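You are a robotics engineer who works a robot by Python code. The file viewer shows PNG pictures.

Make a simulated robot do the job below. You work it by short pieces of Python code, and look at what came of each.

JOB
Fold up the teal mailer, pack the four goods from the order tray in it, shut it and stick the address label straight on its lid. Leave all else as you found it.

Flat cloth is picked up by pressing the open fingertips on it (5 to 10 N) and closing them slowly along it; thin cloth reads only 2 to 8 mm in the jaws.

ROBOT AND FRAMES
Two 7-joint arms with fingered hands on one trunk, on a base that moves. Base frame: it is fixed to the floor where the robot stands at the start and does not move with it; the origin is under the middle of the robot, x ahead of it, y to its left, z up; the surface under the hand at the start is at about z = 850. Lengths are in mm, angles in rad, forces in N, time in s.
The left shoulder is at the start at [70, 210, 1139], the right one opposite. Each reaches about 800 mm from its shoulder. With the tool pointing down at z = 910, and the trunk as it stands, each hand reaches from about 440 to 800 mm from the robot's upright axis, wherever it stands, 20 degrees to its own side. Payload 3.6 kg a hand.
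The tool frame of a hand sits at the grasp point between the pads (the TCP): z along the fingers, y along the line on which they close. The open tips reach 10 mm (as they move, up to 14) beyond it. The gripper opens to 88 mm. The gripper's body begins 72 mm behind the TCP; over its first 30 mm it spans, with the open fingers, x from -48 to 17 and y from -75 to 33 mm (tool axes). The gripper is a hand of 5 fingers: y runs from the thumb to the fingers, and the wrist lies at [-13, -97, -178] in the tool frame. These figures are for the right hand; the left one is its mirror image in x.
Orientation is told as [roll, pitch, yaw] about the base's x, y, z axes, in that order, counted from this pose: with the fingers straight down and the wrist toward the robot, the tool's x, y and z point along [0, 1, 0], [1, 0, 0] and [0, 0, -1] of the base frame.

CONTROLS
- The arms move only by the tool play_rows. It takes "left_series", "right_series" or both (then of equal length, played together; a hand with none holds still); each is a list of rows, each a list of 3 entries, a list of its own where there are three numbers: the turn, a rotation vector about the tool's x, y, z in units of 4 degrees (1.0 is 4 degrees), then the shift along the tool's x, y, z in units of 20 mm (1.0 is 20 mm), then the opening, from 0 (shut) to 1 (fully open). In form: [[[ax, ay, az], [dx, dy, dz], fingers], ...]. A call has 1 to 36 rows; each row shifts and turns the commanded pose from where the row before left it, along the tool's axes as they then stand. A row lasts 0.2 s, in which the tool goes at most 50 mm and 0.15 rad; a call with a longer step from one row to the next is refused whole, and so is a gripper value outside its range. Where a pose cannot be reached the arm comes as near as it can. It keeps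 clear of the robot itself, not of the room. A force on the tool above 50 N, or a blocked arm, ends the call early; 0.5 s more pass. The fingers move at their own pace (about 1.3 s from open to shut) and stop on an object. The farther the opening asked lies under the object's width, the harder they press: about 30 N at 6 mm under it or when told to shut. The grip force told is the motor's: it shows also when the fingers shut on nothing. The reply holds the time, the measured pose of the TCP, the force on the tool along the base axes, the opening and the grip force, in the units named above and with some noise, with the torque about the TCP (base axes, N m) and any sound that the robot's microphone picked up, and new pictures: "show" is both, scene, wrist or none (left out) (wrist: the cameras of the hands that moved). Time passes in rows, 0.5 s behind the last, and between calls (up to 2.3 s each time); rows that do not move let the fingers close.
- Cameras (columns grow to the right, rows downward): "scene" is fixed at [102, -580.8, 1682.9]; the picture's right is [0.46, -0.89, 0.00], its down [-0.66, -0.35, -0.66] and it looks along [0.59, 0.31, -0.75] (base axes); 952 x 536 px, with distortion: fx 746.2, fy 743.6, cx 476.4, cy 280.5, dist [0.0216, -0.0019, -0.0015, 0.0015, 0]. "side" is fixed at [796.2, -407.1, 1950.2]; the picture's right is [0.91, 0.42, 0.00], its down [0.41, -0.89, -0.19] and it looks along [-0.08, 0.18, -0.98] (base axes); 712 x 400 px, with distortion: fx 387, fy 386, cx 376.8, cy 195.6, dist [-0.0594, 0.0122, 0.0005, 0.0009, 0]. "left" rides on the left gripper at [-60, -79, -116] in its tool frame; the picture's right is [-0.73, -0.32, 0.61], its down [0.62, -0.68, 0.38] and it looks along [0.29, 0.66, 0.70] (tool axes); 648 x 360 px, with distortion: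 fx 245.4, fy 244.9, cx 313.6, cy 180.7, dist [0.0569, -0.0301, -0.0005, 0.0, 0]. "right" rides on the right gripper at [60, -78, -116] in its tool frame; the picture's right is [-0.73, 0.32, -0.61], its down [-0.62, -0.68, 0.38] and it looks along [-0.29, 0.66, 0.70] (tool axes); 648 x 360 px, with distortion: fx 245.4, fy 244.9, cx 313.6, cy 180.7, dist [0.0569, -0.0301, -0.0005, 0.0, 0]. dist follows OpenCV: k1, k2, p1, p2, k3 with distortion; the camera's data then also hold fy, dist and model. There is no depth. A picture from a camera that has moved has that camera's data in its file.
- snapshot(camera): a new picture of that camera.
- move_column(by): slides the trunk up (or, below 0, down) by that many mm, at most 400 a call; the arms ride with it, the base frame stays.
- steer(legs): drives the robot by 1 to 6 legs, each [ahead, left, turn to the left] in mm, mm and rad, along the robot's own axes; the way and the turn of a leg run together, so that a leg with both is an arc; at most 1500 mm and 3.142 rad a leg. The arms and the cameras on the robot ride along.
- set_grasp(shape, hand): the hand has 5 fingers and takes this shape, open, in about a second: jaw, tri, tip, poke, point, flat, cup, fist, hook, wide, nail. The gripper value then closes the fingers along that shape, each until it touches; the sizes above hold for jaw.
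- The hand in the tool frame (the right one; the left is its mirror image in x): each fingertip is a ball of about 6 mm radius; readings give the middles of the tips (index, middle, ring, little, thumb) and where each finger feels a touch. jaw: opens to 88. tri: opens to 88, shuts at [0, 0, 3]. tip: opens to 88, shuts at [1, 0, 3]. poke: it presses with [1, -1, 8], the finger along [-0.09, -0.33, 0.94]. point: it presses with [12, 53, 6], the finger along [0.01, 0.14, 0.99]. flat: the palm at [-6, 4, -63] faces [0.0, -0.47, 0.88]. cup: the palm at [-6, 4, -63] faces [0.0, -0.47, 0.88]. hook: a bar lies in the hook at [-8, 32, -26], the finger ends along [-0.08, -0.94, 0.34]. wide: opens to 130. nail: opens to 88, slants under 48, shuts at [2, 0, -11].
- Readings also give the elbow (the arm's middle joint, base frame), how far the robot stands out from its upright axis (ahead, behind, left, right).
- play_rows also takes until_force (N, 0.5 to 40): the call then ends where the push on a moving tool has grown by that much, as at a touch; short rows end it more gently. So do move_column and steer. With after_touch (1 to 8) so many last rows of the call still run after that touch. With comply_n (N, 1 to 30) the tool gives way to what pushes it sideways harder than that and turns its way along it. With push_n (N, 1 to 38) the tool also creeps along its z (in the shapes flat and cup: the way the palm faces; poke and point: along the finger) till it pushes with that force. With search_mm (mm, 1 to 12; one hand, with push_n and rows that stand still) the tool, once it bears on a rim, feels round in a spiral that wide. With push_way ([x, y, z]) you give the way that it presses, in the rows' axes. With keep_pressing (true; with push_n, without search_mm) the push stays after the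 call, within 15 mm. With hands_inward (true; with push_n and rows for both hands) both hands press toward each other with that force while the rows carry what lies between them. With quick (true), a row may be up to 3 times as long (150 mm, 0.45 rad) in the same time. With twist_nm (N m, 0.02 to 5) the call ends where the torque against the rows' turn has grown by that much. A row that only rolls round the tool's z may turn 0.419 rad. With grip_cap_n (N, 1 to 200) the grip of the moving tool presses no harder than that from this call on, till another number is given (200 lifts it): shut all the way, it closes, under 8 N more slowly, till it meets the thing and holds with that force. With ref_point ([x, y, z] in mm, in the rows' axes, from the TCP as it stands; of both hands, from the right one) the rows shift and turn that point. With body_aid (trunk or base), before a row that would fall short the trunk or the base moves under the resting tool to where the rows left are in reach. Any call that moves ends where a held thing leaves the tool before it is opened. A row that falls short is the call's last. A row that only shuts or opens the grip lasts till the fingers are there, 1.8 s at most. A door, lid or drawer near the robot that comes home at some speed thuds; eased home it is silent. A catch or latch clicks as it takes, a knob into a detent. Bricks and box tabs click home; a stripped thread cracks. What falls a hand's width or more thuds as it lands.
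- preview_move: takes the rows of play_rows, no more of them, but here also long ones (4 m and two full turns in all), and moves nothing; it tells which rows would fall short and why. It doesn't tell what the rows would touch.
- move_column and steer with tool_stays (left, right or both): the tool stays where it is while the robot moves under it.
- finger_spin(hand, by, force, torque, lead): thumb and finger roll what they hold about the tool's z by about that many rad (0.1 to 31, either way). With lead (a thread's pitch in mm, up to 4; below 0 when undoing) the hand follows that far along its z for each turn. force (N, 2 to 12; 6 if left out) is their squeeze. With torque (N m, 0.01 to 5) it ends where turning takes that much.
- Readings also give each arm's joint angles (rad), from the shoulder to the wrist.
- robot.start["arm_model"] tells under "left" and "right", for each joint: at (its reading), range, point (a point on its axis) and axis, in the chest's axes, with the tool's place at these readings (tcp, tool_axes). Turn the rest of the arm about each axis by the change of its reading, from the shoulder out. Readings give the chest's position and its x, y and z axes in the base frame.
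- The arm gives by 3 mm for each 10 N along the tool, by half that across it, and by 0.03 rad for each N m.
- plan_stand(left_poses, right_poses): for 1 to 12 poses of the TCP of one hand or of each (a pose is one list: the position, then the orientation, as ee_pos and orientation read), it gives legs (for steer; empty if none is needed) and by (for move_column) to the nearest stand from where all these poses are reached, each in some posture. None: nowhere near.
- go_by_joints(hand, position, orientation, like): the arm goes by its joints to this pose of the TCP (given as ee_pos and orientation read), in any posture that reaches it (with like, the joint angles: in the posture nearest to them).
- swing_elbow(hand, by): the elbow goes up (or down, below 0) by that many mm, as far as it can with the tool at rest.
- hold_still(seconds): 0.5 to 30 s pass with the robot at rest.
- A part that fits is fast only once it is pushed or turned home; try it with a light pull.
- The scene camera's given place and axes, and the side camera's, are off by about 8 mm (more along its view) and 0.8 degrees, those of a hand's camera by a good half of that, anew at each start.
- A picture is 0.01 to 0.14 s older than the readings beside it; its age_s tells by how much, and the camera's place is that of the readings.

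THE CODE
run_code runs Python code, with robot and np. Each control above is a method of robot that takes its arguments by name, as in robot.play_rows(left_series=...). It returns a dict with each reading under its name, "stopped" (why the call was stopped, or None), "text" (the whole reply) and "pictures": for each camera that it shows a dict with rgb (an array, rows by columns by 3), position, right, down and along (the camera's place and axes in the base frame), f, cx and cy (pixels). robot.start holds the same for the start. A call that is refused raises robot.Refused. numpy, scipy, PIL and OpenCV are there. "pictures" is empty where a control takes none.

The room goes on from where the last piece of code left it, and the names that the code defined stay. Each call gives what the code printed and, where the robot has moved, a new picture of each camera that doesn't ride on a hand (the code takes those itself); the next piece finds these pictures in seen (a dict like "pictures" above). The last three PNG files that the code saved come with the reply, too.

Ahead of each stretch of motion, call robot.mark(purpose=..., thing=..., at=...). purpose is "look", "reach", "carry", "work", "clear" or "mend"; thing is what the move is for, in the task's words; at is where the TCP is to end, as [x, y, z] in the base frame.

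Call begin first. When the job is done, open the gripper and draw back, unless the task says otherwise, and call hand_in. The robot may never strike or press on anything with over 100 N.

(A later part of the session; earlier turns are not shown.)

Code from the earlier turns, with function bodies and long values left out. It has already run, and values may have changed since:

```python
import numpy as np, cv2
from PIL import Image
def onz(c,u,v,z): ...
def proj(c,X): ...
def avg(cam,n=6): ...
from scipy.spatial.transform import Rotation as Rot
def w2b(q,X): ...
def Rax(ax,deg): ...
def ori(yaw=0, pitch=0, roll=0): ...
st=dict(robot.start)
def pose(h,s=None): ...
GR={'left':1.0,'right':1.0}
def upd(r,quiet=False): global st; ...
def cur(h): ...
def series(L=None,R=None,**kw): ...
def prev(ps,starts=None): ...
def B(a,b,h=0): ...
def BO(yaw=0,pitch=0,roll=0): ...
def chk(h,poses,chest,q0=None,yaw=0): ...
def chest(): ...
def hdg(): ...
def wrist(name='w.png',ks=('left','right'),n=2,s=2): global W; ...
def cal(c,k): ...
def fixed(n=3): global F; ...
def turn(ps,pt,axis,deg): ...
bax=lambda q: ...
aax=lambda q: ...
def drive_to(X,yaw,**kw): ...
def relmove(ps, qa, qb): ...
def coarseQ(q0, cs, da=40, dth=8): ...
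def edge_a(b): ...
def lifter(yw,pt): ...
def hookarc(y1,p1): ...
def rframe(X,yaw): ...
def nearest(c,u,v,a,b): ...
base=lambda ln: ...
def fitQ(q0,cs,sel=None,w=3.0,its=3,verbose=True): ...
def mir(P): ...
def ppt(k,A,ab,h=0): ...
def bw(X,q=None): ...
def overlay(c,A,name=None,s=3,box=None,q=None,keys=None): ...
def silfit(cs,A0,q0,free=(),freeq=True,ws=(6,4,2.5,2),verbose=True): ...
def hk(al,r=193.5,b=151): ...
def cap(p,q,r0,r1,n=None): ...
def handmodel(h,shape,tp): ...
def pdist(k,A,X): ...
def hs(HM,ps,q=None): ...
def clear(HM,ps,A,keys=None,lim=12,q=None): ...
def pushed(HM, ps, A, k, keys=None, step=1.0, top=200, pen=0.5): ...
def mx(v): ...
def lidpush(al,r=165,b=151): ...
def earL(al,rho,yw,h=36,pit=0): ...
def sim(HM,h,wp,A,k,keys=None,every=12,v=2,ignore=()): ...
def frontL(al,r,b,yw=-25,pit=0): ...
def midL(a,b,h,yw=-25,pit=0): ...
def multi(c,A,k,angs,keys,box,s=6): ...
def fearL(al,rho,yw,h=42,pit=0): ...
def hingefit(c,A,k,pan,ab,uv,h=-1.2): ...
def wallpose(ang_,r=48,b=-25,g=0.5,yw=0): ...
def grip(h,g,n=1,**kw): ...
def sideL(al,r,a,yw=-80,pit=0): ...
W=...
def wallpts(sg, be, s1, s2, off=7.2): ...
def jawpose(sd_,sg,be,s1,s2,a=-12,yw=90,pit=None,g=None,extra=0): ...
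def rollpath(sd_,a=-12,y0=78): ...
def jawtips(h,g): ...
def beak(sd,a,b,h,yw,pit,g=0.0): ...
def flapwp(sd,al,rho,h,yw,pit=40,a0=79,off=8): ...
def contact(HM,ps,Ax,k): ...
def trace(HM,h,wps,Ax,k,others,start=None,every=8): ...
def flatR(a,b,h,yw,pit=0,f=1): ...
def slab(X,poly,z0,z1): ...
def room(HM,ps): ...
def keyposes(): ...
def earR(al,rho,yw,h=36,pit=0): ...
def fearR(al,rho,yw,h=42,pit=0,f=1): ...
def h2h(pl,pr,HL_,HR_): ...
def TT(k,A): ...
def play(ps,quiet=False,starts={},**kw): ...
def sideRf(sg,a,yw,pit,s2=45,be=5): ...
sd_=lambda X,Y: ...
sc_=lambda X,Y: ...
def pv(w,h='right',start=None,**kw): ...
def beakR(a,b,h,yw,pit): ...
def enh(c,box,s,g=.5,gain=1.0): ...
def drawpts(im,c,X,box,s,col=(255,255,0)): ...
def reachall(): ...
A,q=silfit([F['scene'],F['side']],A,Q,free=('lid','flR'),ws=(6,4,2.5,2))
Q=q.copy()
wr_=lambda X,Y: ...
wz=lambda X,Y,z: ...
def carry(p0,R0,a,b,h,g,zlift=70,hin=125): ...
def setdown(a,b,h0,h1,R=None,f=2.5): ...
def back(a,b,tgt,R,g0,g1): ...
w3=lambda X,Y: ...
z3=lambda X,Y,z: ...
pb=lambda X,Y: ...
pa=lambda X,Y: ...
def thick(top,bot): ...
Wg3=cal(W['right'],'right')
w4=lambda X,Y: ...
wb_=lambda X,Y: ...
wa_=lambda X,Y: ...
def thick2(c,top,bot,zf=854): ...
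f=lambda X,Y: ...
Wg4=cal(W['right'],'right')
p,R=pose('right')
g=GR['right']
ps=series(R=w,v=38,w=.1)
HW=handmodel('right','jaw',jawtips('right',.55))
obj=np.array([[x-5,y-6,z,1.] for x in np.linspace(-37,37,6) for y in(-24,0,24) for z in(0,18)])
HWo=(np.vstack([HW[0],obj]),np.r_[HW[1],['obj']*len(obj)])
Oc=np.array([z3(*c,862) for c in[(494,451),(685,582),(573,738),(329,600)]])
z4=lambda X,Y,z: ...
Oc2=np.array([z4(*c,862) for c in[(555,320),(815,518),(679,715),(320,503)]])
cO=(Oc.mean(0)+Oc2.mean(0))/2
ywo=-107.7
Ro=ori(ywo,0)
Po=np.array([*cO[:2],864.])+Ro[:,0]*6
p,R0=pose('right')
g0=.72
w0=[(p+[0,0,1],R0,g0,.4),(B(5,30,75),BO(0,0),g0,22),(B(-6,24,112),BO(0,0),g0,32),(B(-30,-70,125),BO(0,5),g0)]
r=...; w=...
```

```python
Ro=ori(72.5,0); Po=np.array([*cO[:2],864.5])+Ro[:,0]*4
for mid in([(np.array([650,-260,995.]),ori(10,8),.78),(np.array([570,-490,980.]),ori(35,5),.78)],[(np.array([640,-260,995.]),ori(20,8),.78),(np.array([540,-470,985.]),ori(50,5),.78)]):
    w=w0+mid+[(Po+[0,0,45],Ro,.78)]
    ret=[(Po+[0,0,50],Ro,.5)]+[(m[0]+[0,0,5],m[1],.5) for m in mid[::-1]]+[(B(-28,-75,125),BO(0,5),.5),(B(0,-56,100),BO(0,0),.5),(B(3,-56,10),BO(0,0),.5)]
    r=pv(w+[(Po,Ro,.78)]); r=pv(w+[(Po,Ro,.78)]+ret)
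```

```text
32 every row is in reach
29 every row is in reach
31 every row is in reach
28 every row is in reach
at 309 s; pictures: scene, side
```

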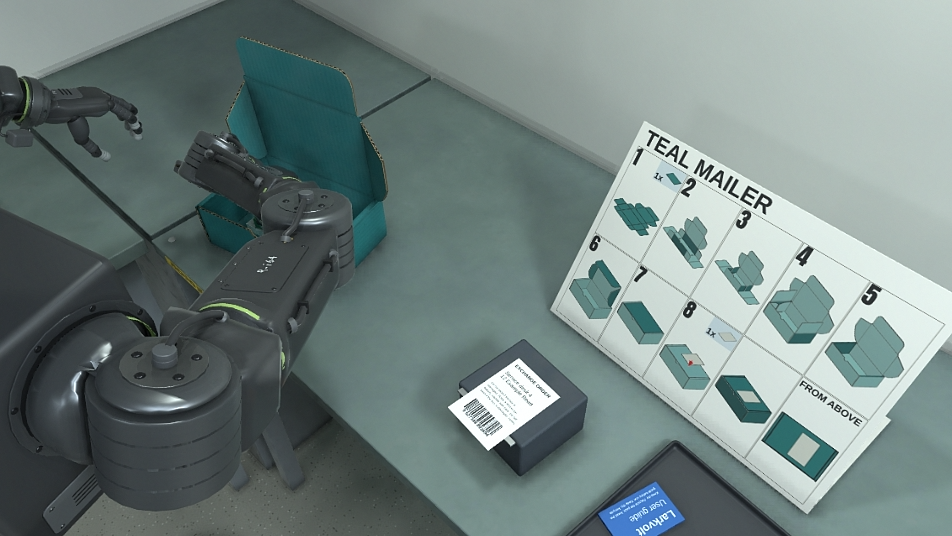

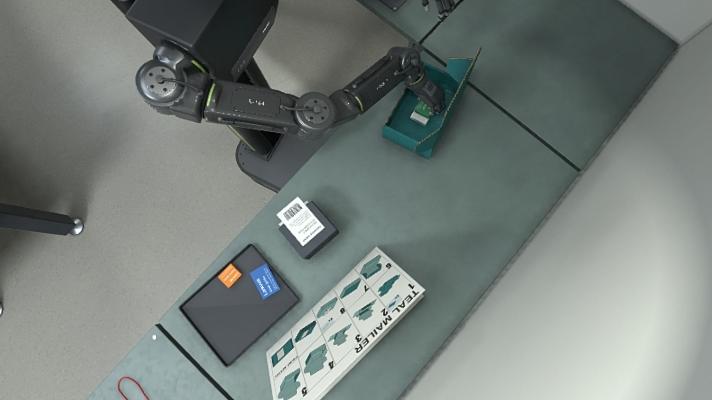

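```python
mid=[(np.array([640,-260,995.]),ori(18,8),.78),(np.array([545,-475,985.]),ori(48,5),.78)]
w=w0+mid+[(Po+[6,6,60],Ro,.78,32),(Po+[0,0,22],Ro,.78,22)]
ps=series(R=w,v=42,w=.11); HW=handmodel('right','jaw',jawtips('right',.75))
print(len(ps['right']),[(i,clear(HW,x,A,lim=12)) for i,x in enumerate(ps['right']) if clear(HW,x,A,lim=12)],min(room(HW,x)['label'][1] for x in ps['right']),min(room(HW,x)['disp'][1] for x in ps['right']))
r=prev(ps)
if 'every row' in r['text']:
    robot.mark(purpose='reach',thing='orange box (spare battery)',at=Po.round(0).tolist())
    r=play(ps)
    W['right']=avg('right',6); Wo=cal(W['right'],'right'); im=enh(Wo,(0,0,480,360),3.2,.65,1.25)
    drawpts(im,Wo,np.vstack([Oc,Oc2]),(0,0),3.2,(255,0,255)); Image.fromarray(im).save('c.png'); print(st['right_elbow'])
```

```text
30 [] 50 53
preview: every row is in reach
right fingertips at the last pose, as now bent (base frame): [[452.0, -585.0, 883.0], [466.0, -590.0, 884.0], [479.0, -594.0, 886.0], [490.0, -600.0, 897.0], [442.0, -640.0, 885.0]]
t 316.7 stopped: None
  L [640.9, 297.7, 1021.6] box [-87.5 214.9 169.2] rpy [  0.1 -13.9 -20.7] F [0.0, 0.5, -0.2] w 39.1 g 0.0
  R [453.0, -606.0, 886.5] box [-232.5 -696.6   34.1] rpy [ 0.3  0.  72.3] F [0.8, 0.4, -1.0] w 66.3 g 0.1
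   | right joints allow a turn about the tool's z of: [1.222, -0.524]
   | stops so far: 1, the hardest at 52 N
[231.1, -571.4, 1225.3]
at 317 s; pictures: scene, side, c.png
```

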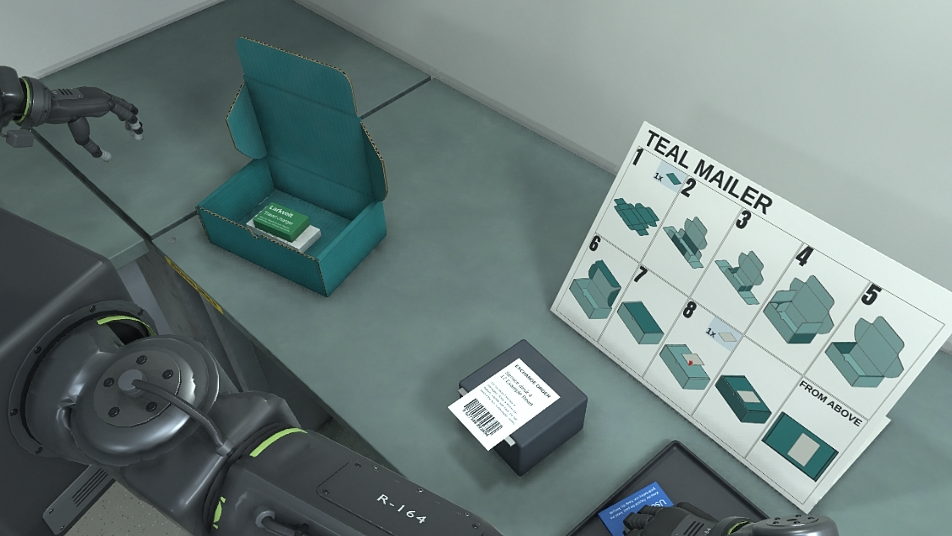

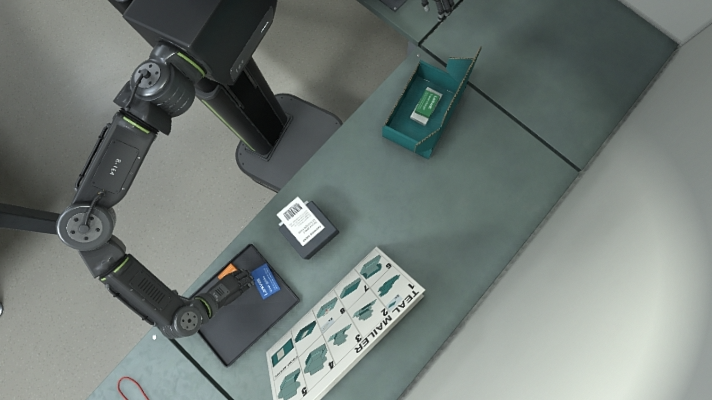

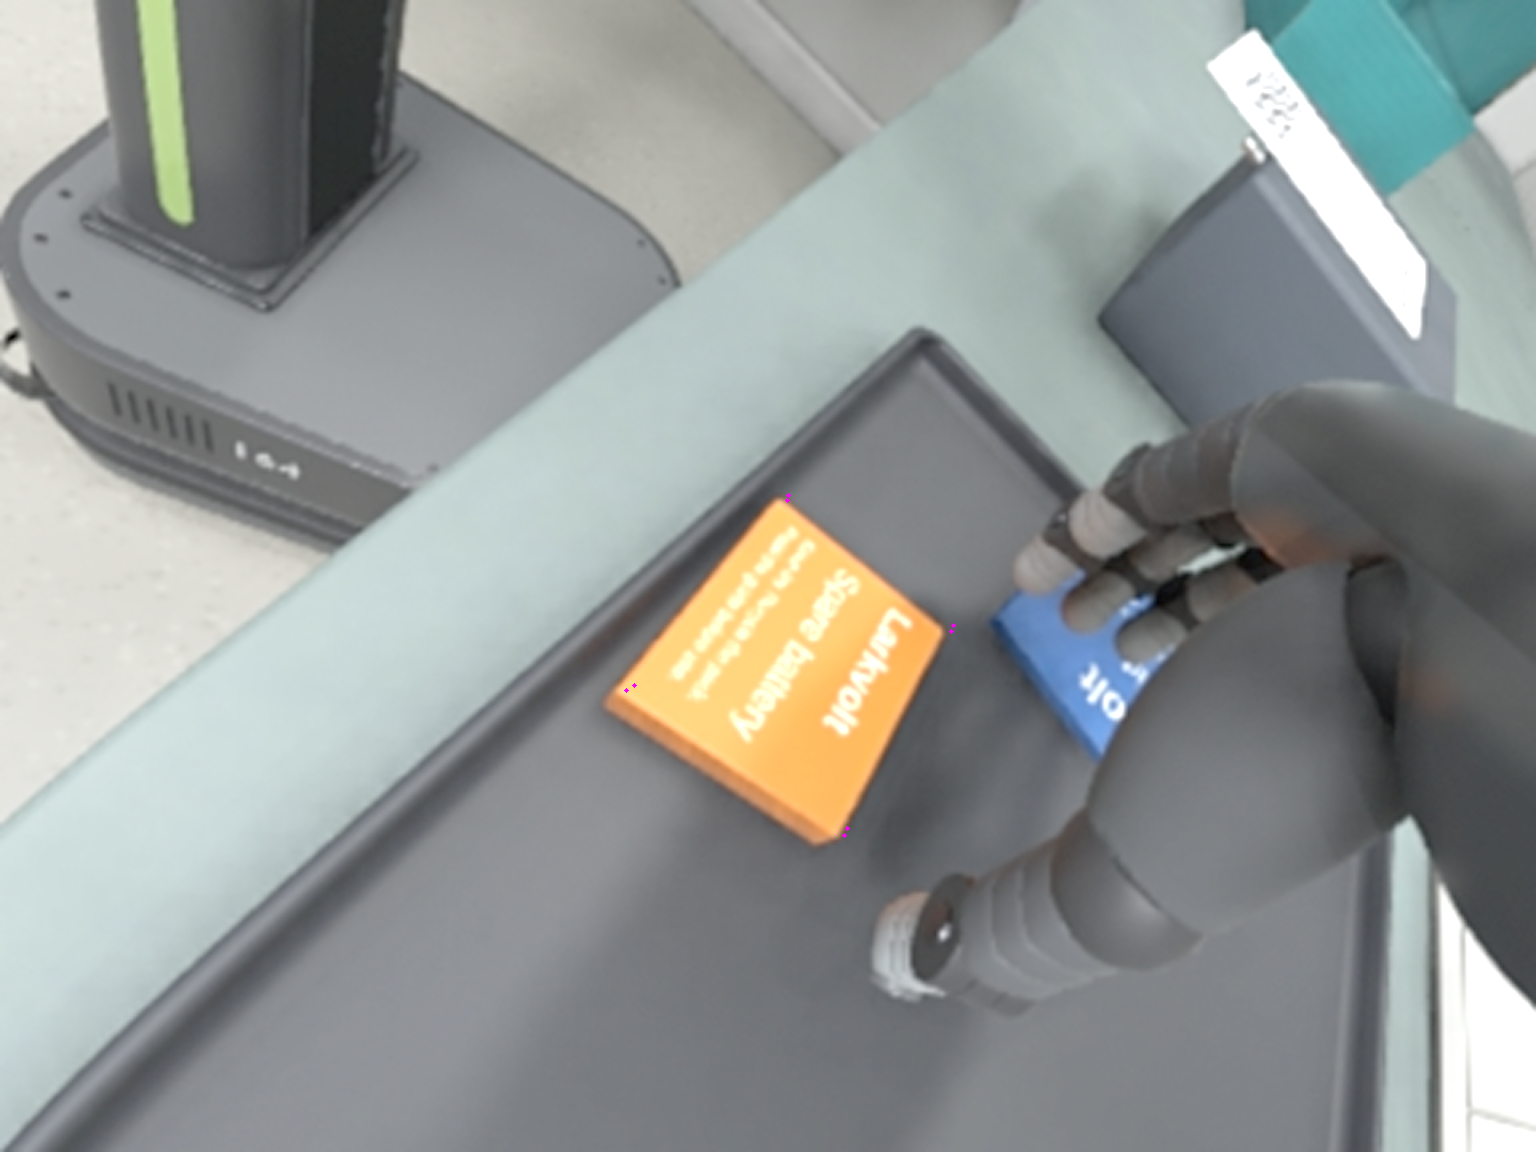

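```python
import inspect
print(st.keys())
print(st['text'])
print(GR)
print(pose('right'))
```

```text
dict_keys(['stopped', 'text', 'time_s', 'left_ee_pos', 'left_orientation', 'left_force', 'left_ft_torque', 'left_grip_width', 'left_grasp_force', 'left_shape', 'left_fingertips', 'left_joint angles', 'left_elbow', 'right_ee_pos', 'right_orientation', 'right_force', 'right_ft_torque', 'right_grip_width', 'right_grasp_force', 'right_shape', 'right_fingertips', 'right_joint angles', 'right_elbow', 'trunk travel left (down, up)', 'robot x, y, heading', 'stands out', 'chest position', 'chest axes', 'pictures', 'arm_model', "left joints allow a turn about the tool's z of", "right joints allow a turn about the tool's z of", 'left_mean force', 'right_mean force', 'right_still pressing with', 'right_touch', 'left_touch', 'left hand out of reach, approached as far as the arm can', 'heard', 'stops so far', 'stopped in row 19 (left hand)', 'left_still pressing with', 'stopped in row 5 (right hand)'])
time_s: 316.7
left_ee_pos: [640.9, 297.7, 1021.6]
left_orientation: [0.002, -0.242, -0.362]
left_force: [0.0, 0.5, -0.2]
left_ft_torque: [0.01, 0.0, 0.01]
left_grip_width: 39.1
left_grasp_force: 0.0
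left_shape: jaw
left_fingertips: [[-5.6, 26.2, 2.9], [9.8, 26.1, 3.6], [23.4, 25.5, -0.2], [34.6, 27.7, -10.5], [0.0, -25.8, 1.7]]
left_joint angles: [0.782, 1.693, -1.107, 2.142, 1.15, -0.391, 0.393]
left_elbow: [259.8, 470.5, 1262.4]
right_ee_pos: [453.0, -606.0, 886.5]
right_orientation: [0.006, 0.0, 1.262]
right_force: [0.8, 0.4, -1.0]
right_ft_torque: [0.02, 0.02, 0.03]
right_grip_width: 66.3
right_grasp_force: 0.1
right_shape: jaw
right_fingertips: [[5.1, 39.9, 3.3], [-9.8, 40.1, 3.1], [-23.8, 40.7, 0.7], [-36.3, 39.5, -11.5], [0.2, -40.5, 1.9]]
right_joint angles: [1.686, 1.642, -2.328, 1.26, 2.48, -1.187, -2.079]
right_elbow: [231.1, -571.4, 1225.3]
right joints allow a turn about the tool's z of: [1.222, -0.524]
trunk travel left (down, up): [-781.0, 159.0]
robot x, y, heading: [175.1, -46.0, -0.03]
stands out: [505.0, 267.0, 582.0, 711.0]
chest position: [176.9, -47.4, 1246.4]
chest axes: [[0.9996, -0.0279, -0.0011], [0.0279, 0.9996, 0.0004], [0.0011, -0.0005, 1.0]]
stops so far: 1, the hardest at 52 N
{'left': 0.45, 'right': 0.78}
(array([ 453. , -606. ,  886.5]), array([[-0.937,  0.348, -0.007],
       [ 0.348,  0.937,  0.003],
       [ 0.008,  0.001, -1.   ]]))
at 317 s; pictures: none, as the robot has not moved
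```

```python
_RB=np.array([[0,1,0],[1,0,0],[0,0,-1.]]); R0=_RB.copy()
def Rrpy(o): return Rot.from_euler('xyz',o).as_matrix()@_RB
def ori(yaw=0,pitch=0,roll=0): return Rax('z',yaw)@Rax('y',-pitch)@Rax('x',roll)@_RB
print(pose('right'))
Wo=avg('right',3); F=fixed(3)
Ro=ori(72.5,0); cO=np.array([420.7,-594.8,862.]); Po=np.r_[cO[:2],864.5]+4*Ro[:,0]
u=Ro[:,1]; v=Ro[:,0]
cs=[cO+s*26.5*u+t*23.2*v for s,t in((1,1),(1,-1),(-1,-1),(-1,1))]
tp=[Po+Ro@np.array(t) for t in st['right_fingertips']]
print(np.round(tp,1))
```

```text
(array([ 453. , -606. ,  886.5]), array([[-0.953,  0.304, -0.006],
       [ 0.304,  0.953,  0.002],
       [ 0.006,  0.   , -1.   ]]))
[[ 424.  -554.   861.2]
 [ 438.3 -558.3  861.4]
 [ 451.8 -561.9  863.8]
 [ 463.4 -566.8  876. ]
 [ 404.5 -632.2  862.6]]
at 317 s; pictures: none, as the robot has not moved
```

```python
ims=[]
c=Wo; box=(150,60,550,360); im=enh(c,box,3,.8); drawpts(im,c,cs,box,3); drawpts(im,c,[np.r_[t[:2],855] for t in tp],box,3,(255,0,255)); Image.fromarray(im).save('a.png')
c=F['scene']; uv=proj(c,[cO])[0].astype(int); box=(max(0,uv[0]-120),uv[1]-120,min(952,uv[0]+120),min(536,uv[1]+60)); im=enh(c,box,5,.8); drawpts(im,c,cs,box,5); drawpts(im,c,[np.r_[t[:2],855] for t in tp],box,5,(255,0,255)); Image.fromarray(im).save('b.png')
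```

```text
at 317 s; pictures: a.png, b.png
```

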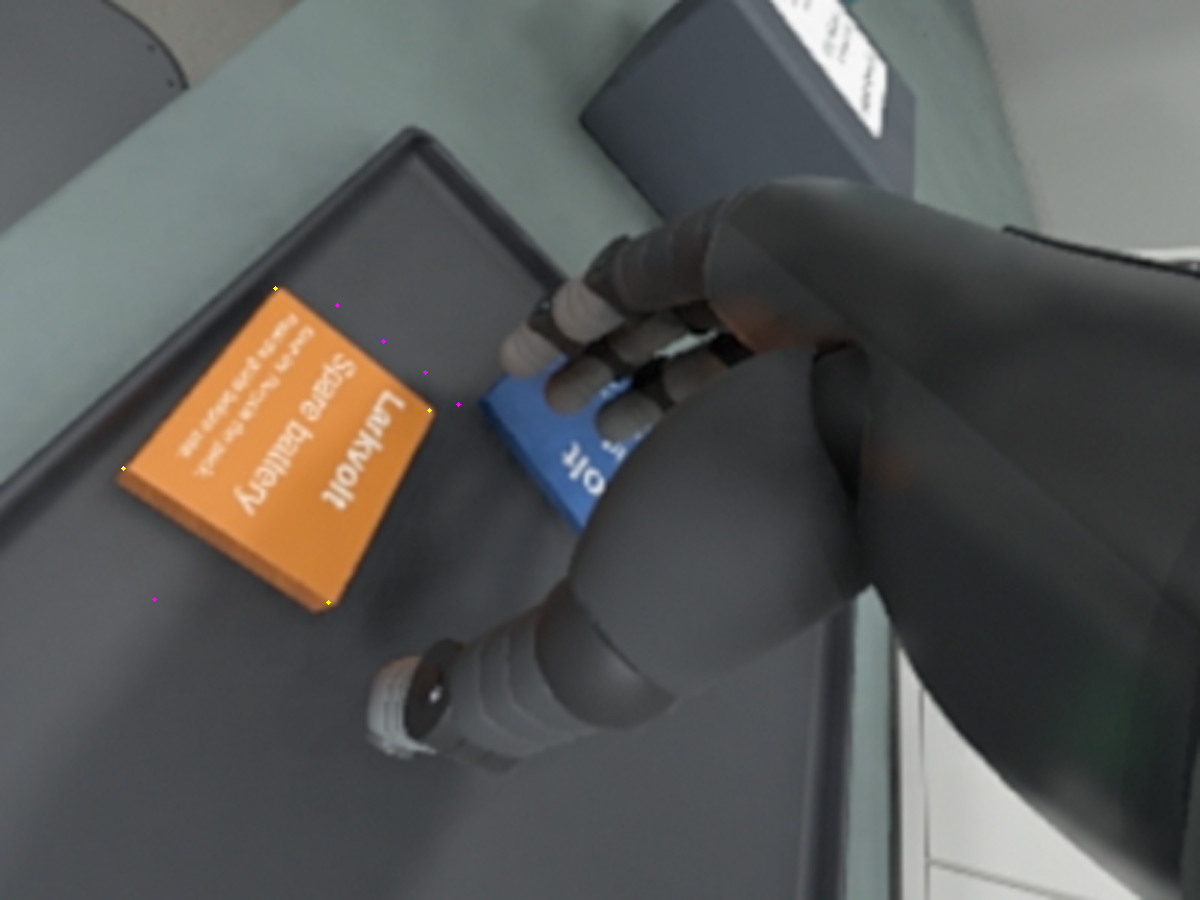

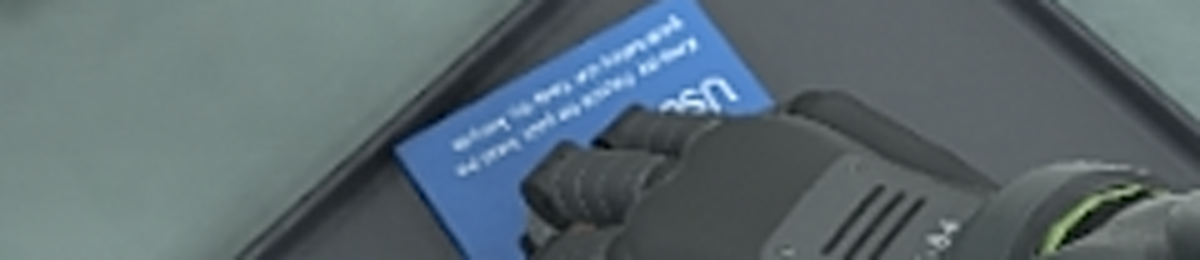

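```python
robot.mark(purpose='reach',thing='spare battery',at=Po.round().tolist())
ps=series(R=[(Po+[0,0,13],Ro,.78,16),(Po+[0,0,6],Ro,.78,8)],blend=1.5); r=play(ps,quiet=True)
p,_=pose('right'); print(p)
ps=[(np.r_[Po[:2],z],Ro,.78) for z in (868,865.5,863.5,862)]
r=play({'right':ps},until_force=2.5)
```

```text
[ 416.  -595.3  871.1]
t 319.7 stopped: stopped in row 4 (right hand): the force on the tool changed by as much as was asked; the commanded pose now lies on the row's line, as far along as the tool got
  L [640.8, 297.6, 1021.5] box [-87.6 214.8 169.1] rpy [  0.1 -13.9 -20.7] F [-0.4, 0.1, -0.2] w 39.1 g 0.0
  R [416.3, -593.0, 864.2] box [-269.8 -685.4   11.8] rpy [ 0.1 -0.4 72.2] F [-0.1, 0.3, 0.0] w 66.6 g 0.0
   | right_touch: [-, [-6.0, 40.8, 9.8], -, -, -]
   | right joints allow a turn about the tool's z of: [1.745, -1.222]
   | stops so far: 1, the hardest at 52 N
   | stopped in row 4 (right hand): the force on the tool changed by as much as was asked; the commanded pose now lies on the row's line, as far along as the tool got
at 320 s; pictures: scene, side
```

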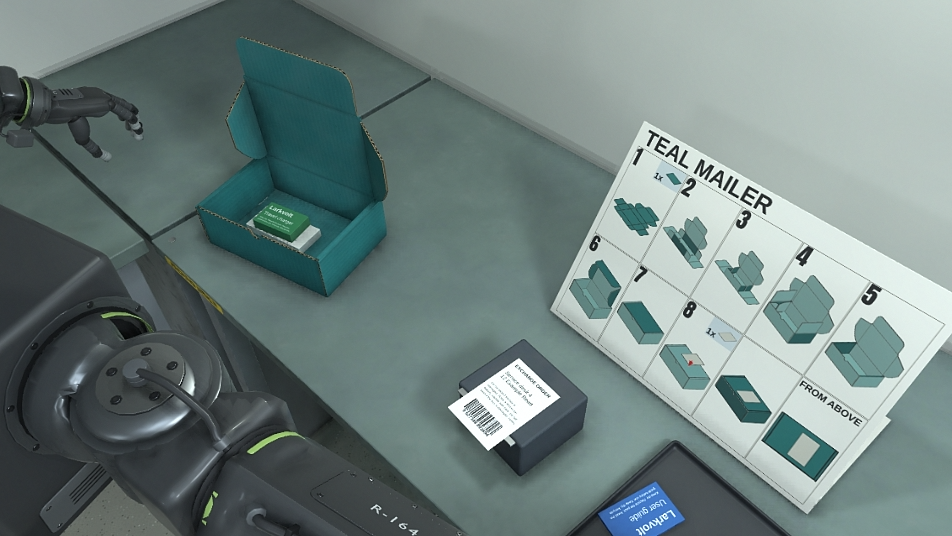

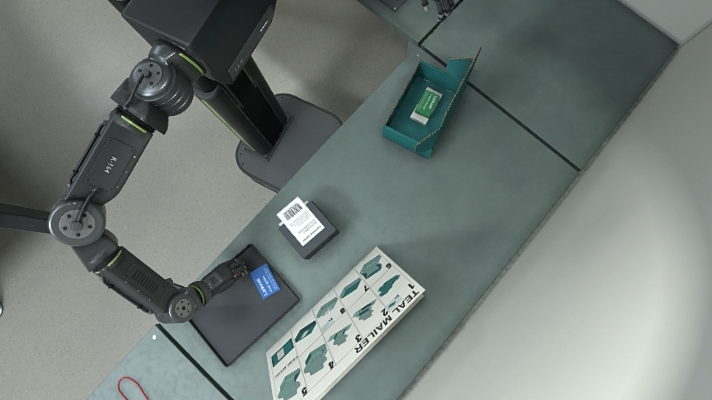

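```python
p,Rr=pose('right')
r=play({'right':[(p+[0,0,-.3],ori(72.3,1.0),.70),(p+[0,0,-.3],ori(72.3,1.0),.55),(p+[0,0,-.3],ori(72.3,1.0),.40),(p+[0,0,-.3],ori(72.3,1.0),.40)]},push_n=2,grip_cap_n=14)
wrist('w.png',ks=('right',))
print(st['right_fingertips'])
```

```text
t 320.9 stopped: None
  L [640.7, 297.9, 1021.5] box [-87.8 215.1 169.1] rpy [  0.  -13.9 -20.7] F [-0.2, 0.6, 0.1] w 39.1 g 0.2
  R [416.3, -593.1, 864.7] box [-269.8 -685.5   12.3] rpy [ 0.2 -1.  72.4] F [-1.4, -0.1, 1.0] w 46.1 g 13.8
   | left_mean force: [0.0, -0.51, 0.07]
   | right_mean force: [-0.29, -0.39, 2.93]
   | right_touch: [[5.8, 28.0, 2.7], [-9.2, 26.9, 2.9], [-22.9, 27.1, 1.4], -, [1.6, -25.4, 3.4]]
   | right joints allow a turn about the tool's z of: [1.745, -1.222]
   | stops so far: 1, the hardest at 52 N
[[5.3, 31.3, 3.4], [-9.1, 31.0, 2.3], [-22.4, 30.8, -0.4], [-35.1, 28.0, -10.5], [0.4, -28.1, 2.4]]
at 321 s; pictures: scene, side, w.png
```

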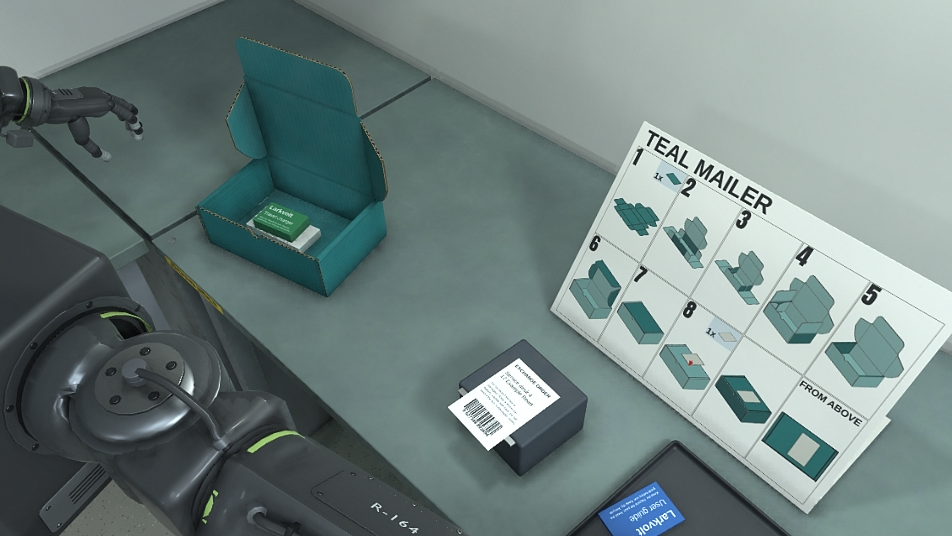

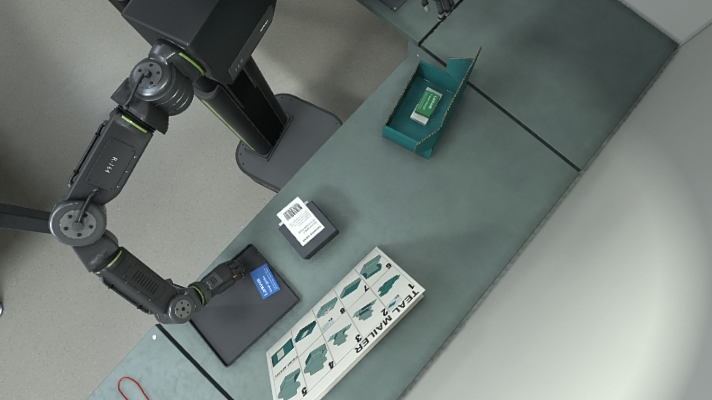

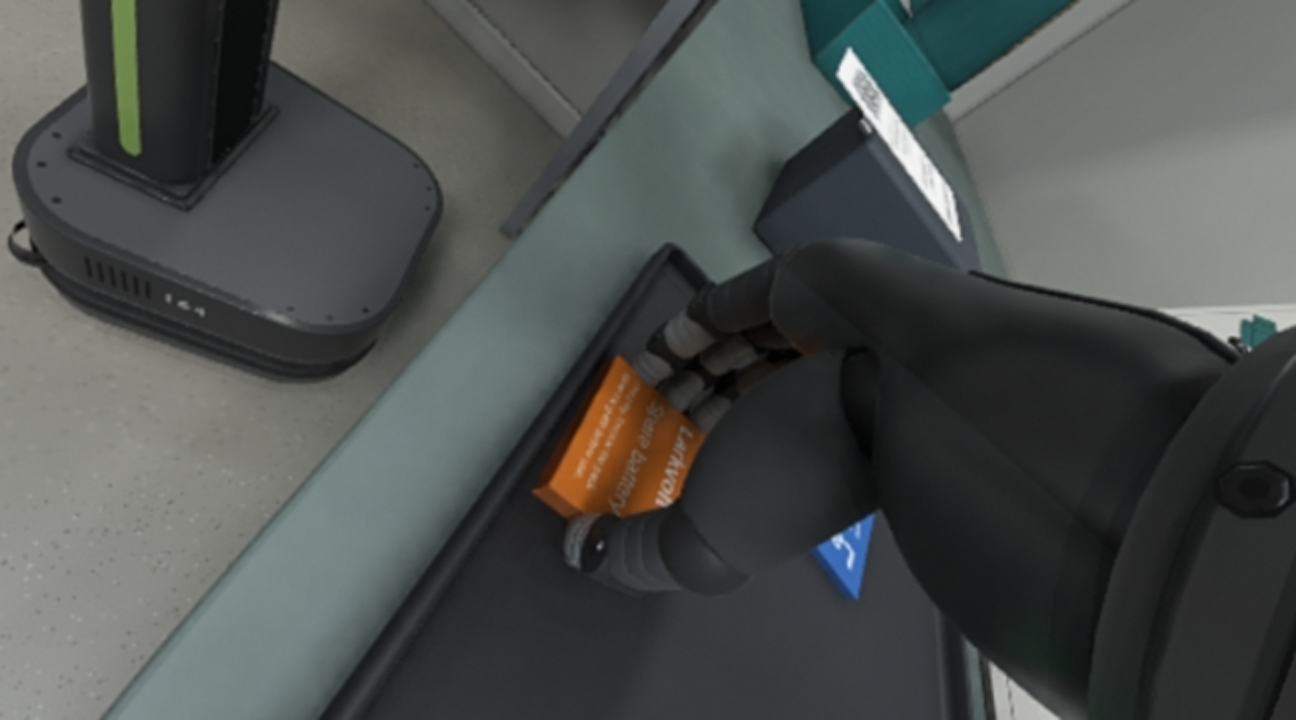

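```python
robot.mark(purpose='carry',thing='spare battery',at=B(3,-56,11).round().tolist())
p,Rr=pose('right'); g=.40
w=[(p+[0,0,18],Rr,g,8)]
r=play(series(R=w,blend=1.0),quiet=True); print(st['right_grip_width'],st.get('right_touch'),r['stopped'])
if not r['stopped'] and 44<st['right_grip_width']<49:
    w=[(p+[6,6,58],Rr,g,22),(np.array([545,-475,985.]),ori(48,5),g),(np.array([640,-260,995.]),ori(18,8),g),(B(-28,-75,125),BO(0,5),g),(B(0,-56,100),BO(0,1),g,24),(B(3,-56,60),BO(0,1),g,22),(B(3,-56,36),BO(0,1),g,16)]
    r=play(series(R=w))
    wrist('w.png',ks=('right',))
```

```text
46.0 [[4.5, 27.9, 3.4], [-8.9, 26.7, 3.5], [-23.2, 27.2, 1.7], None, [0.2, -23.1, 2.2]] None
t 329.3 stopped: None
  L [640.2, 298.7, 1021.0] box [-88.3 215.9 168.6] rpy [  0.  -13.9 -20.7] F [0.1, 0.6, -0.1] w 39.1 g 0.2
  R [715.6, 24.3, 885.7] box [ -0.  -54.6  33.3] rpy [-0.3 -1.1 -2.4] F [-0.2, -0.6, 0.1] w 45.7 g 13.9
   | right_touch: [[6.3, 28.0, 3.5], [-8.7, 27.6, 3.1], [-24.1, 27.1, 5.3], -, [-0.1, -24.2, 2.7]]
   | right joints allow a turn about the tool's z of: [0.873, -0.873]
   | stops so far: 1, the hardest at 52 N
at 329 s; pictures: scene, side, w.png
```

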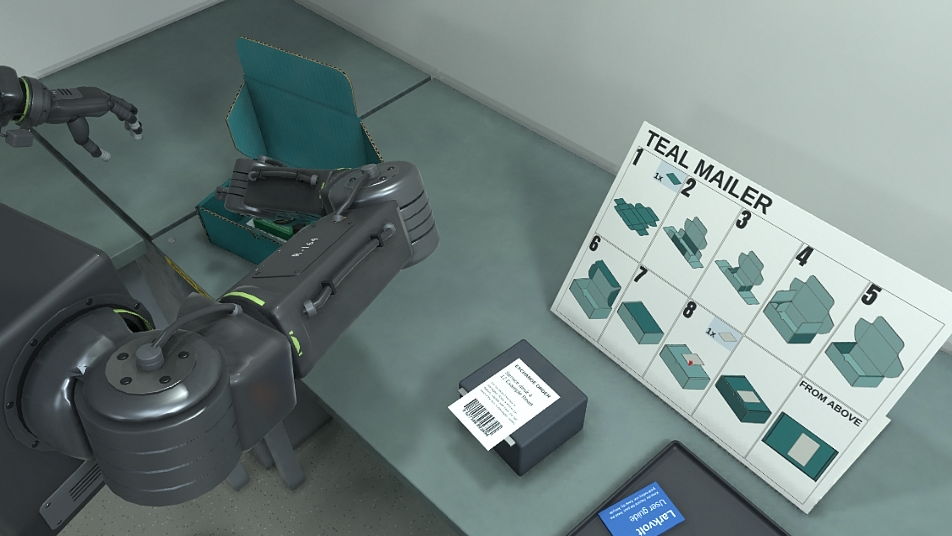

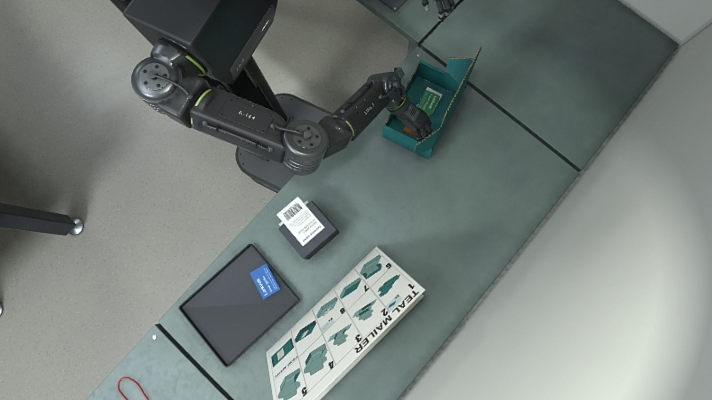

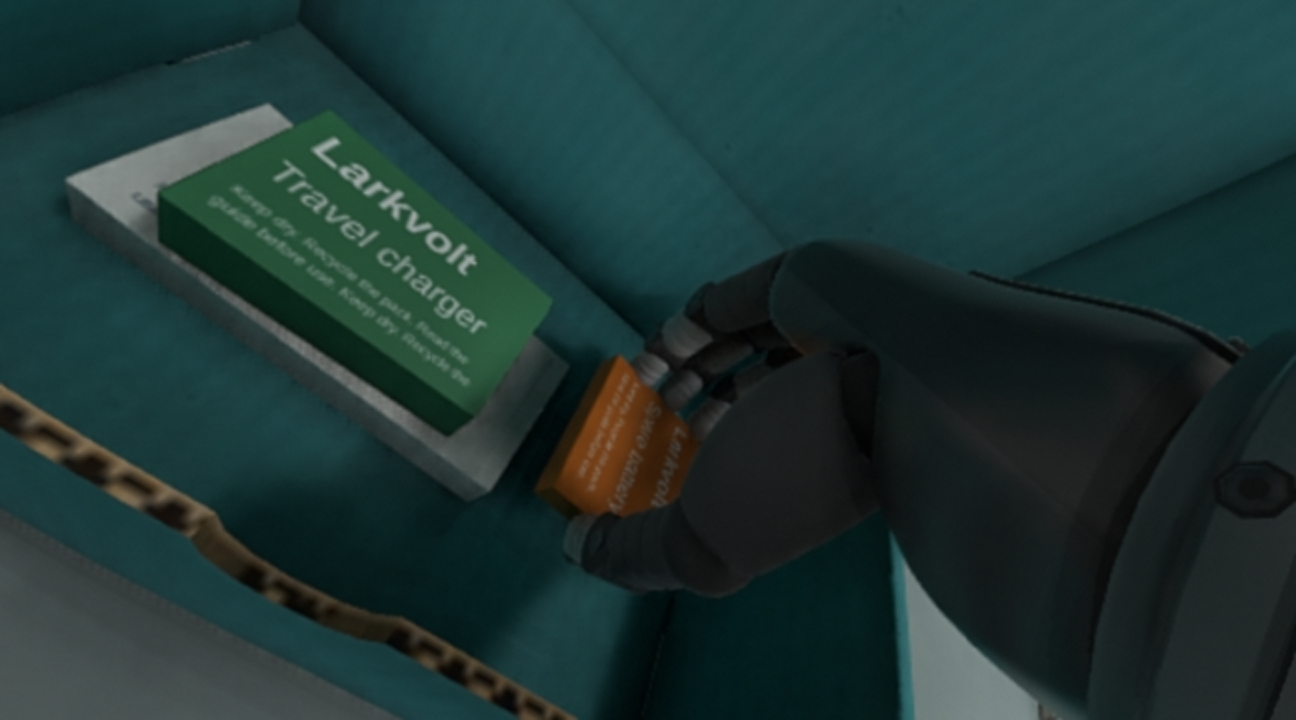

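```python
c=W['right']; p,_=pose('right')
for nm,uv,z in [('phone FR top',(568,366),852.4+13),('phone NR top',(486,478),852.4+13),('phone NR bottom',(474,500),852.4),('batt FL',(619,355),p[2]-2.5),('batt NL',(549,484),p[2]-2.5)]:
    X=onz(c,[(np.array(uv)+.5)/2-.5],z); print(nm,np.round(w2b(Q,np.array(X).reshape(-1)[:3]),1))
```

```text
Traceback (most recent call last):
  File "code150", line 4, in <module>
    X=onz(c,[(np.array(uv)+.5)/2-.5],z); print(nm,np.round(w2b(Q,np.array(X).reshape(-1)[:3]),1))
TypeError: onz() missing 1 required positional argument: 'z'
at 329 s; pictures: none, as the robot has not moved
```

```python
for nm,uv,z in [('phone FR top',(568,366),852.4+13),('phone NR top',(486,478),852.4+13),('phone NR bottom',(474,500),852.4),('batt FL',(619,355),p[2]-2.5),('batt NL',(549,484),p[2]-2.5)]:
    q=(np.array(uv)+.5)/2-.5; X=onz(c,q[0],q[1],z); print(nm,np.round(w2b(Q,X),1))
```

```text
phone FR top [ 28.4 -32.8  13. ]
phone NR top [-22.7 -28.8  13. ]
phone NR bottom [-24.5 -32.4   0. ]
batt FL [ 32.  -41.6  30.8]
batt NL [-22.1 -40.   30.8]
at 329 s; pictures: none, as the robot has not moved
```

```python
p,Rr=pose('right')
ps=[(B(1.5,-55.5,h),Rr,.40) for h in (28,23,19,15.5,12.5,10,8,6.5)]
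r=play({'right':ps},until_force=2.5)
cg=np.mean([(499,-518.5),(570,-566),(539,-612.6),(468,-564.4)],0); print(cg)
```

```text
t 331.2 stopped: stopped in row 7 (right hand): the force on the tool changed by as much as was asked; the commanded pose now lies on the row's line, as far along as the tool got
  L [640.3, 298.7, 1021.0] box [-88.2 215.9 168.6] rpy [  0.  -13.9 -20.7] F [0.4, -0.7, -0.7] w 39.1 g 0.1
  R [717.5, 22.8, 867.3] box [  2.  -56.   14.9] rpy [-0.4 -1.2 -2.4] F [0.3, 0.0, -0.2] w 45.7 g 13.8
   | right_touch: [[6.5, 27.7, 3.6], [-9.3, 27.4, 3.5], [-24.4, 27.7, 4.7], -, [0.4, -23.4, 2.6]]
   | right joints allow a turn about the tool's z of: [0.873, -0.873]
   | stops so far: 1, the hardest at 52 N
   | stopped in row 7 (right hand): the force on the tool changed by as much as was asked; the commanded pose now lies on the row's line, as far along as the tool got
[ 519.    -565.375]
at 331 s; pictures: scene, side
```

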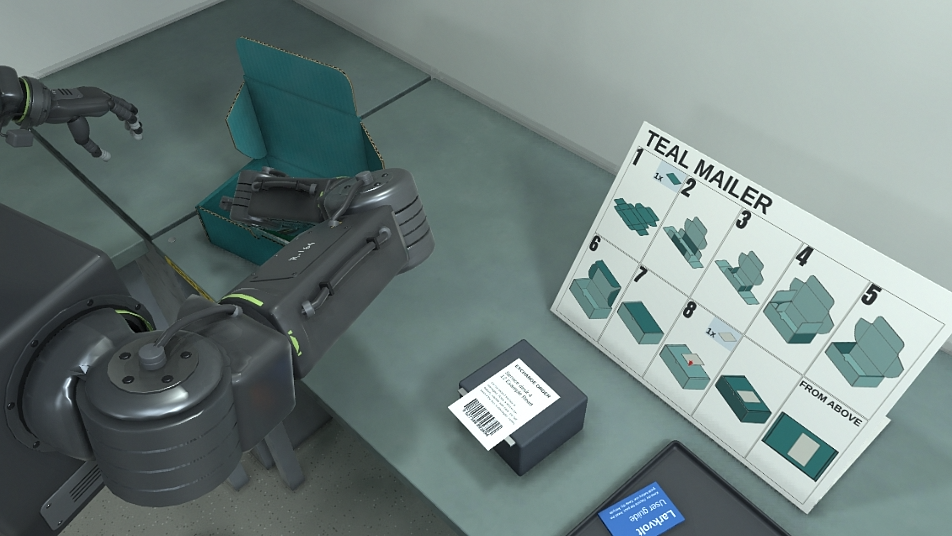

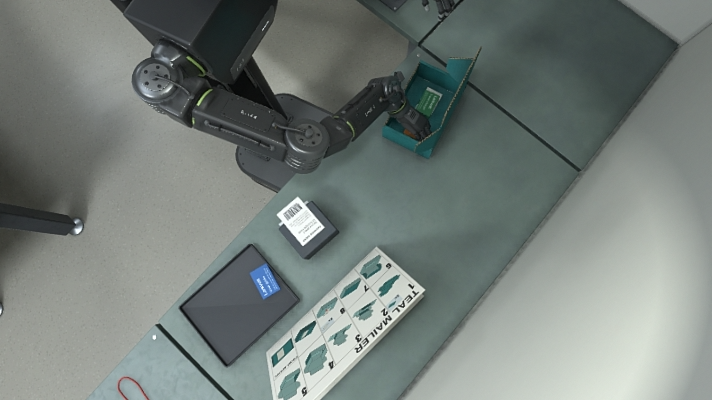

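```python
wrist('w.png',ks=('right',)); print(st['text'])
```

```text
time_s: 331.2
left_ee_pos: [640.3, 298.7, 1021.0]
left_orientation: [0.0, -0.242, -0.362]
left_force: [0.4, -0.7, -0.7]
left_ft_torque: [0.03, 0.0, 0.01]
left_grip_width: 39.1
left_grasp_force: 0.1
left_shape: jaw
left_fingertips: [[-5.6, 26.2, 2.9], [9.8, 26.1, 3.6], [23.4, 25.5, -0.2], [34.6, 27.7, -10.5], [0.0, -25.8, 1.7]]
left_joint angles: [0.78, 1.693, -1.114, 2.147, 1.129, -0.384, 0.408]
left_elbow: [261.6, 468.9, 1266.8]
right_ee_pos: [717.5, 22.8, 867.3]
right_orientation: [-0.007, -0.021, -0.042]
right_force: [0.3, 0.0, -0.2]
right_ft_torque: [-0.02, -0.02, -0.02]
right_grip_width: 45.7
right_grasp_force: 13.8
right_shape: jaw
right_fingertips: [[5.1, 31.2, 4.5], [-8.5, 30.4, 3.2], [-23.0, 28.7, -2.0], [-35.0, 27.2, -10.4], [0.2, -28.1, 1.6]]
right_touch: [[6.5, 27.7, 3.6], [-9.3, 27.4, 3.5], [-24.4, 27.7, 4.7], -, [0.4, -23.4, 2.6]]
right_joint angles: [1.354, -0.01, -1.988, 1.328, 0.703, -1.141, 1.754]
right_elbow: [538.4, -238.8, 1173.2]
right joints allow a turn about the tool's z of: [0.873, -0.873]
trunk travel left (down, up): [-786.0, 154.0]
robot x, y, heading: [175.2, -46.0, -0.03]
stands out: [597.0, 267.0, 585.0, 270.0]
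chest position: [177.8, -44.6, 1250.0]
chest axes: [[0.9996, -0.0279, -0.0024], [0.0279, 0.9996, -0.0018], [0.0024, 0.0017, 1.0]]
stops so far: 1, the hardest at 52 N
stopped in row 7 (right hand): the force on the tool changed by as much as was asked; the commanded pose now lies on the row's line, as far along as the tool got
at 331 s; pictures: w.png
```

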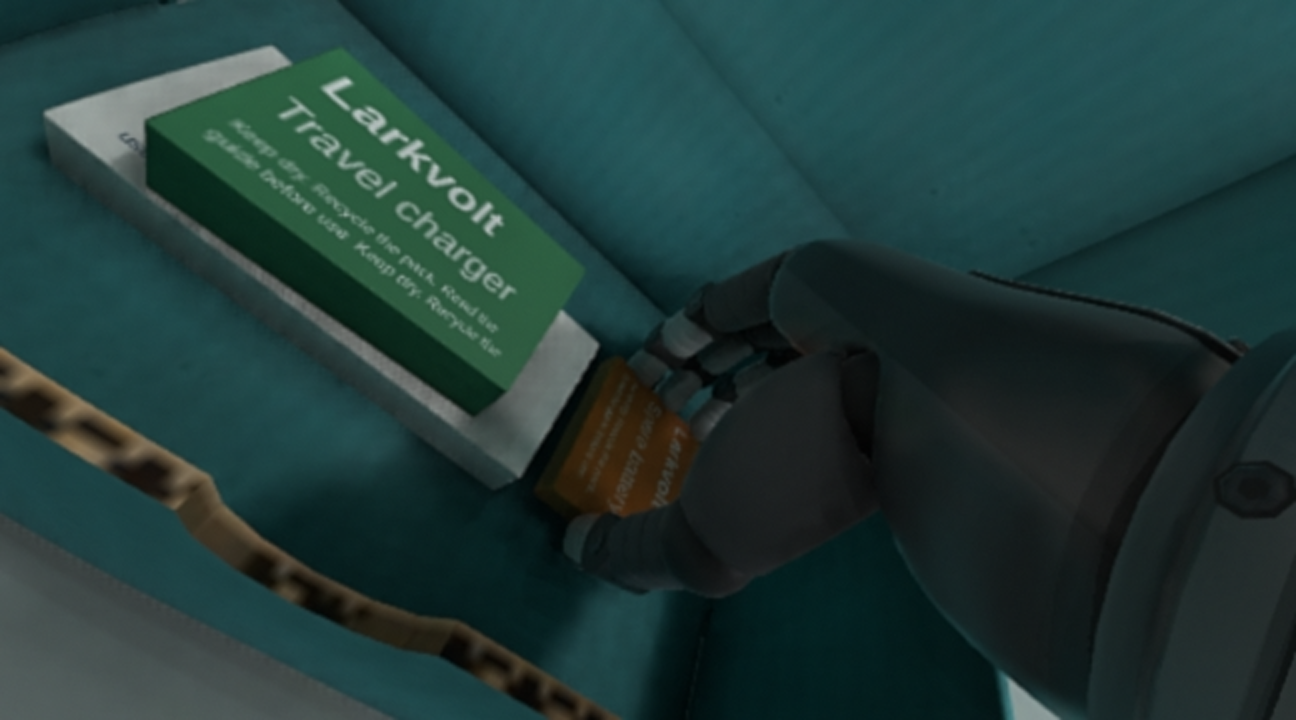

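```python
Rg=ori(-34,0); Pg=np.r_[cg,864.]+3*Rg[:,0]
w=back(2,-56,Pg+[0,0,38],Rg,.72,1.0)
r=pv(w)
robot.mark(purpose='clear',thing='spare battery',at=B(-30,-86,125).round().tolist())
ps=series(R=w)['right']; print(len(ps))
k=next(i for i,x in enumerate(ps) if w2b(Q,x[0])[2]>112)+1
s0=cur('right'); r=play({'right':ps[:k]},quiet=True)
robot.mark(purpose='reach',thing='user guide',at=Pg.round().tolist())
if not r['stopped']:
    r=play({'right':ps[k:]})
    r=upd(robot.set_grasp(shape='wide',hand='right')); GR['right']=1.0
    print(st['right_fingertips']); wrist('w.png',ks=('right',),n=3)
```

```text
27 every row is in reach
27
t 338.4 stopped: None
  L [639.9, 298.0, 1021.7] box [-88.6 215.2 169.3] rpy [  0.  -13.9 -20.7] F [0.8, 0.6, -1.0] w 39.1 g 0.2
  R [520.3, -563.7, 902.1] box [-167.3 -651.2   49.7] rpy [  0.1  -0.2 -34.2] F [0.0, 1.0, 0.1] w 85.2 g 0.1
   | right joints allow a turn about the tool's z of: [1.047, -0.349]
   | stops so far: 1, the hardest at 52 N
t 339.3 stopped: None
  L [639.9, 298.0, 1021.7] box [-88.6 215.2 169.3] rpy [  0.  -13.9 -20.7] F [0.6, 0.0, -1.0] w 39.1 g 0.0
  R [520.2, -563.7, 902.1] box [-167.4 -651.2   49.7] rpy [  0.1  -0.2 -34.2] F [-0.4, 0.4, 0.6] w 128.8 g 0.0
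   | stops so far: 1, the hardest at 52 N
[[4.8, 69.7, -12.1], [-10.0, 70.7, -9.7], [-23.6, 69.3, -11.9], [-39.1, 61.3, -26.7], [-1.8, -70.8, -12.2]]
at 339 s; pictures: scene, side, w.png
```

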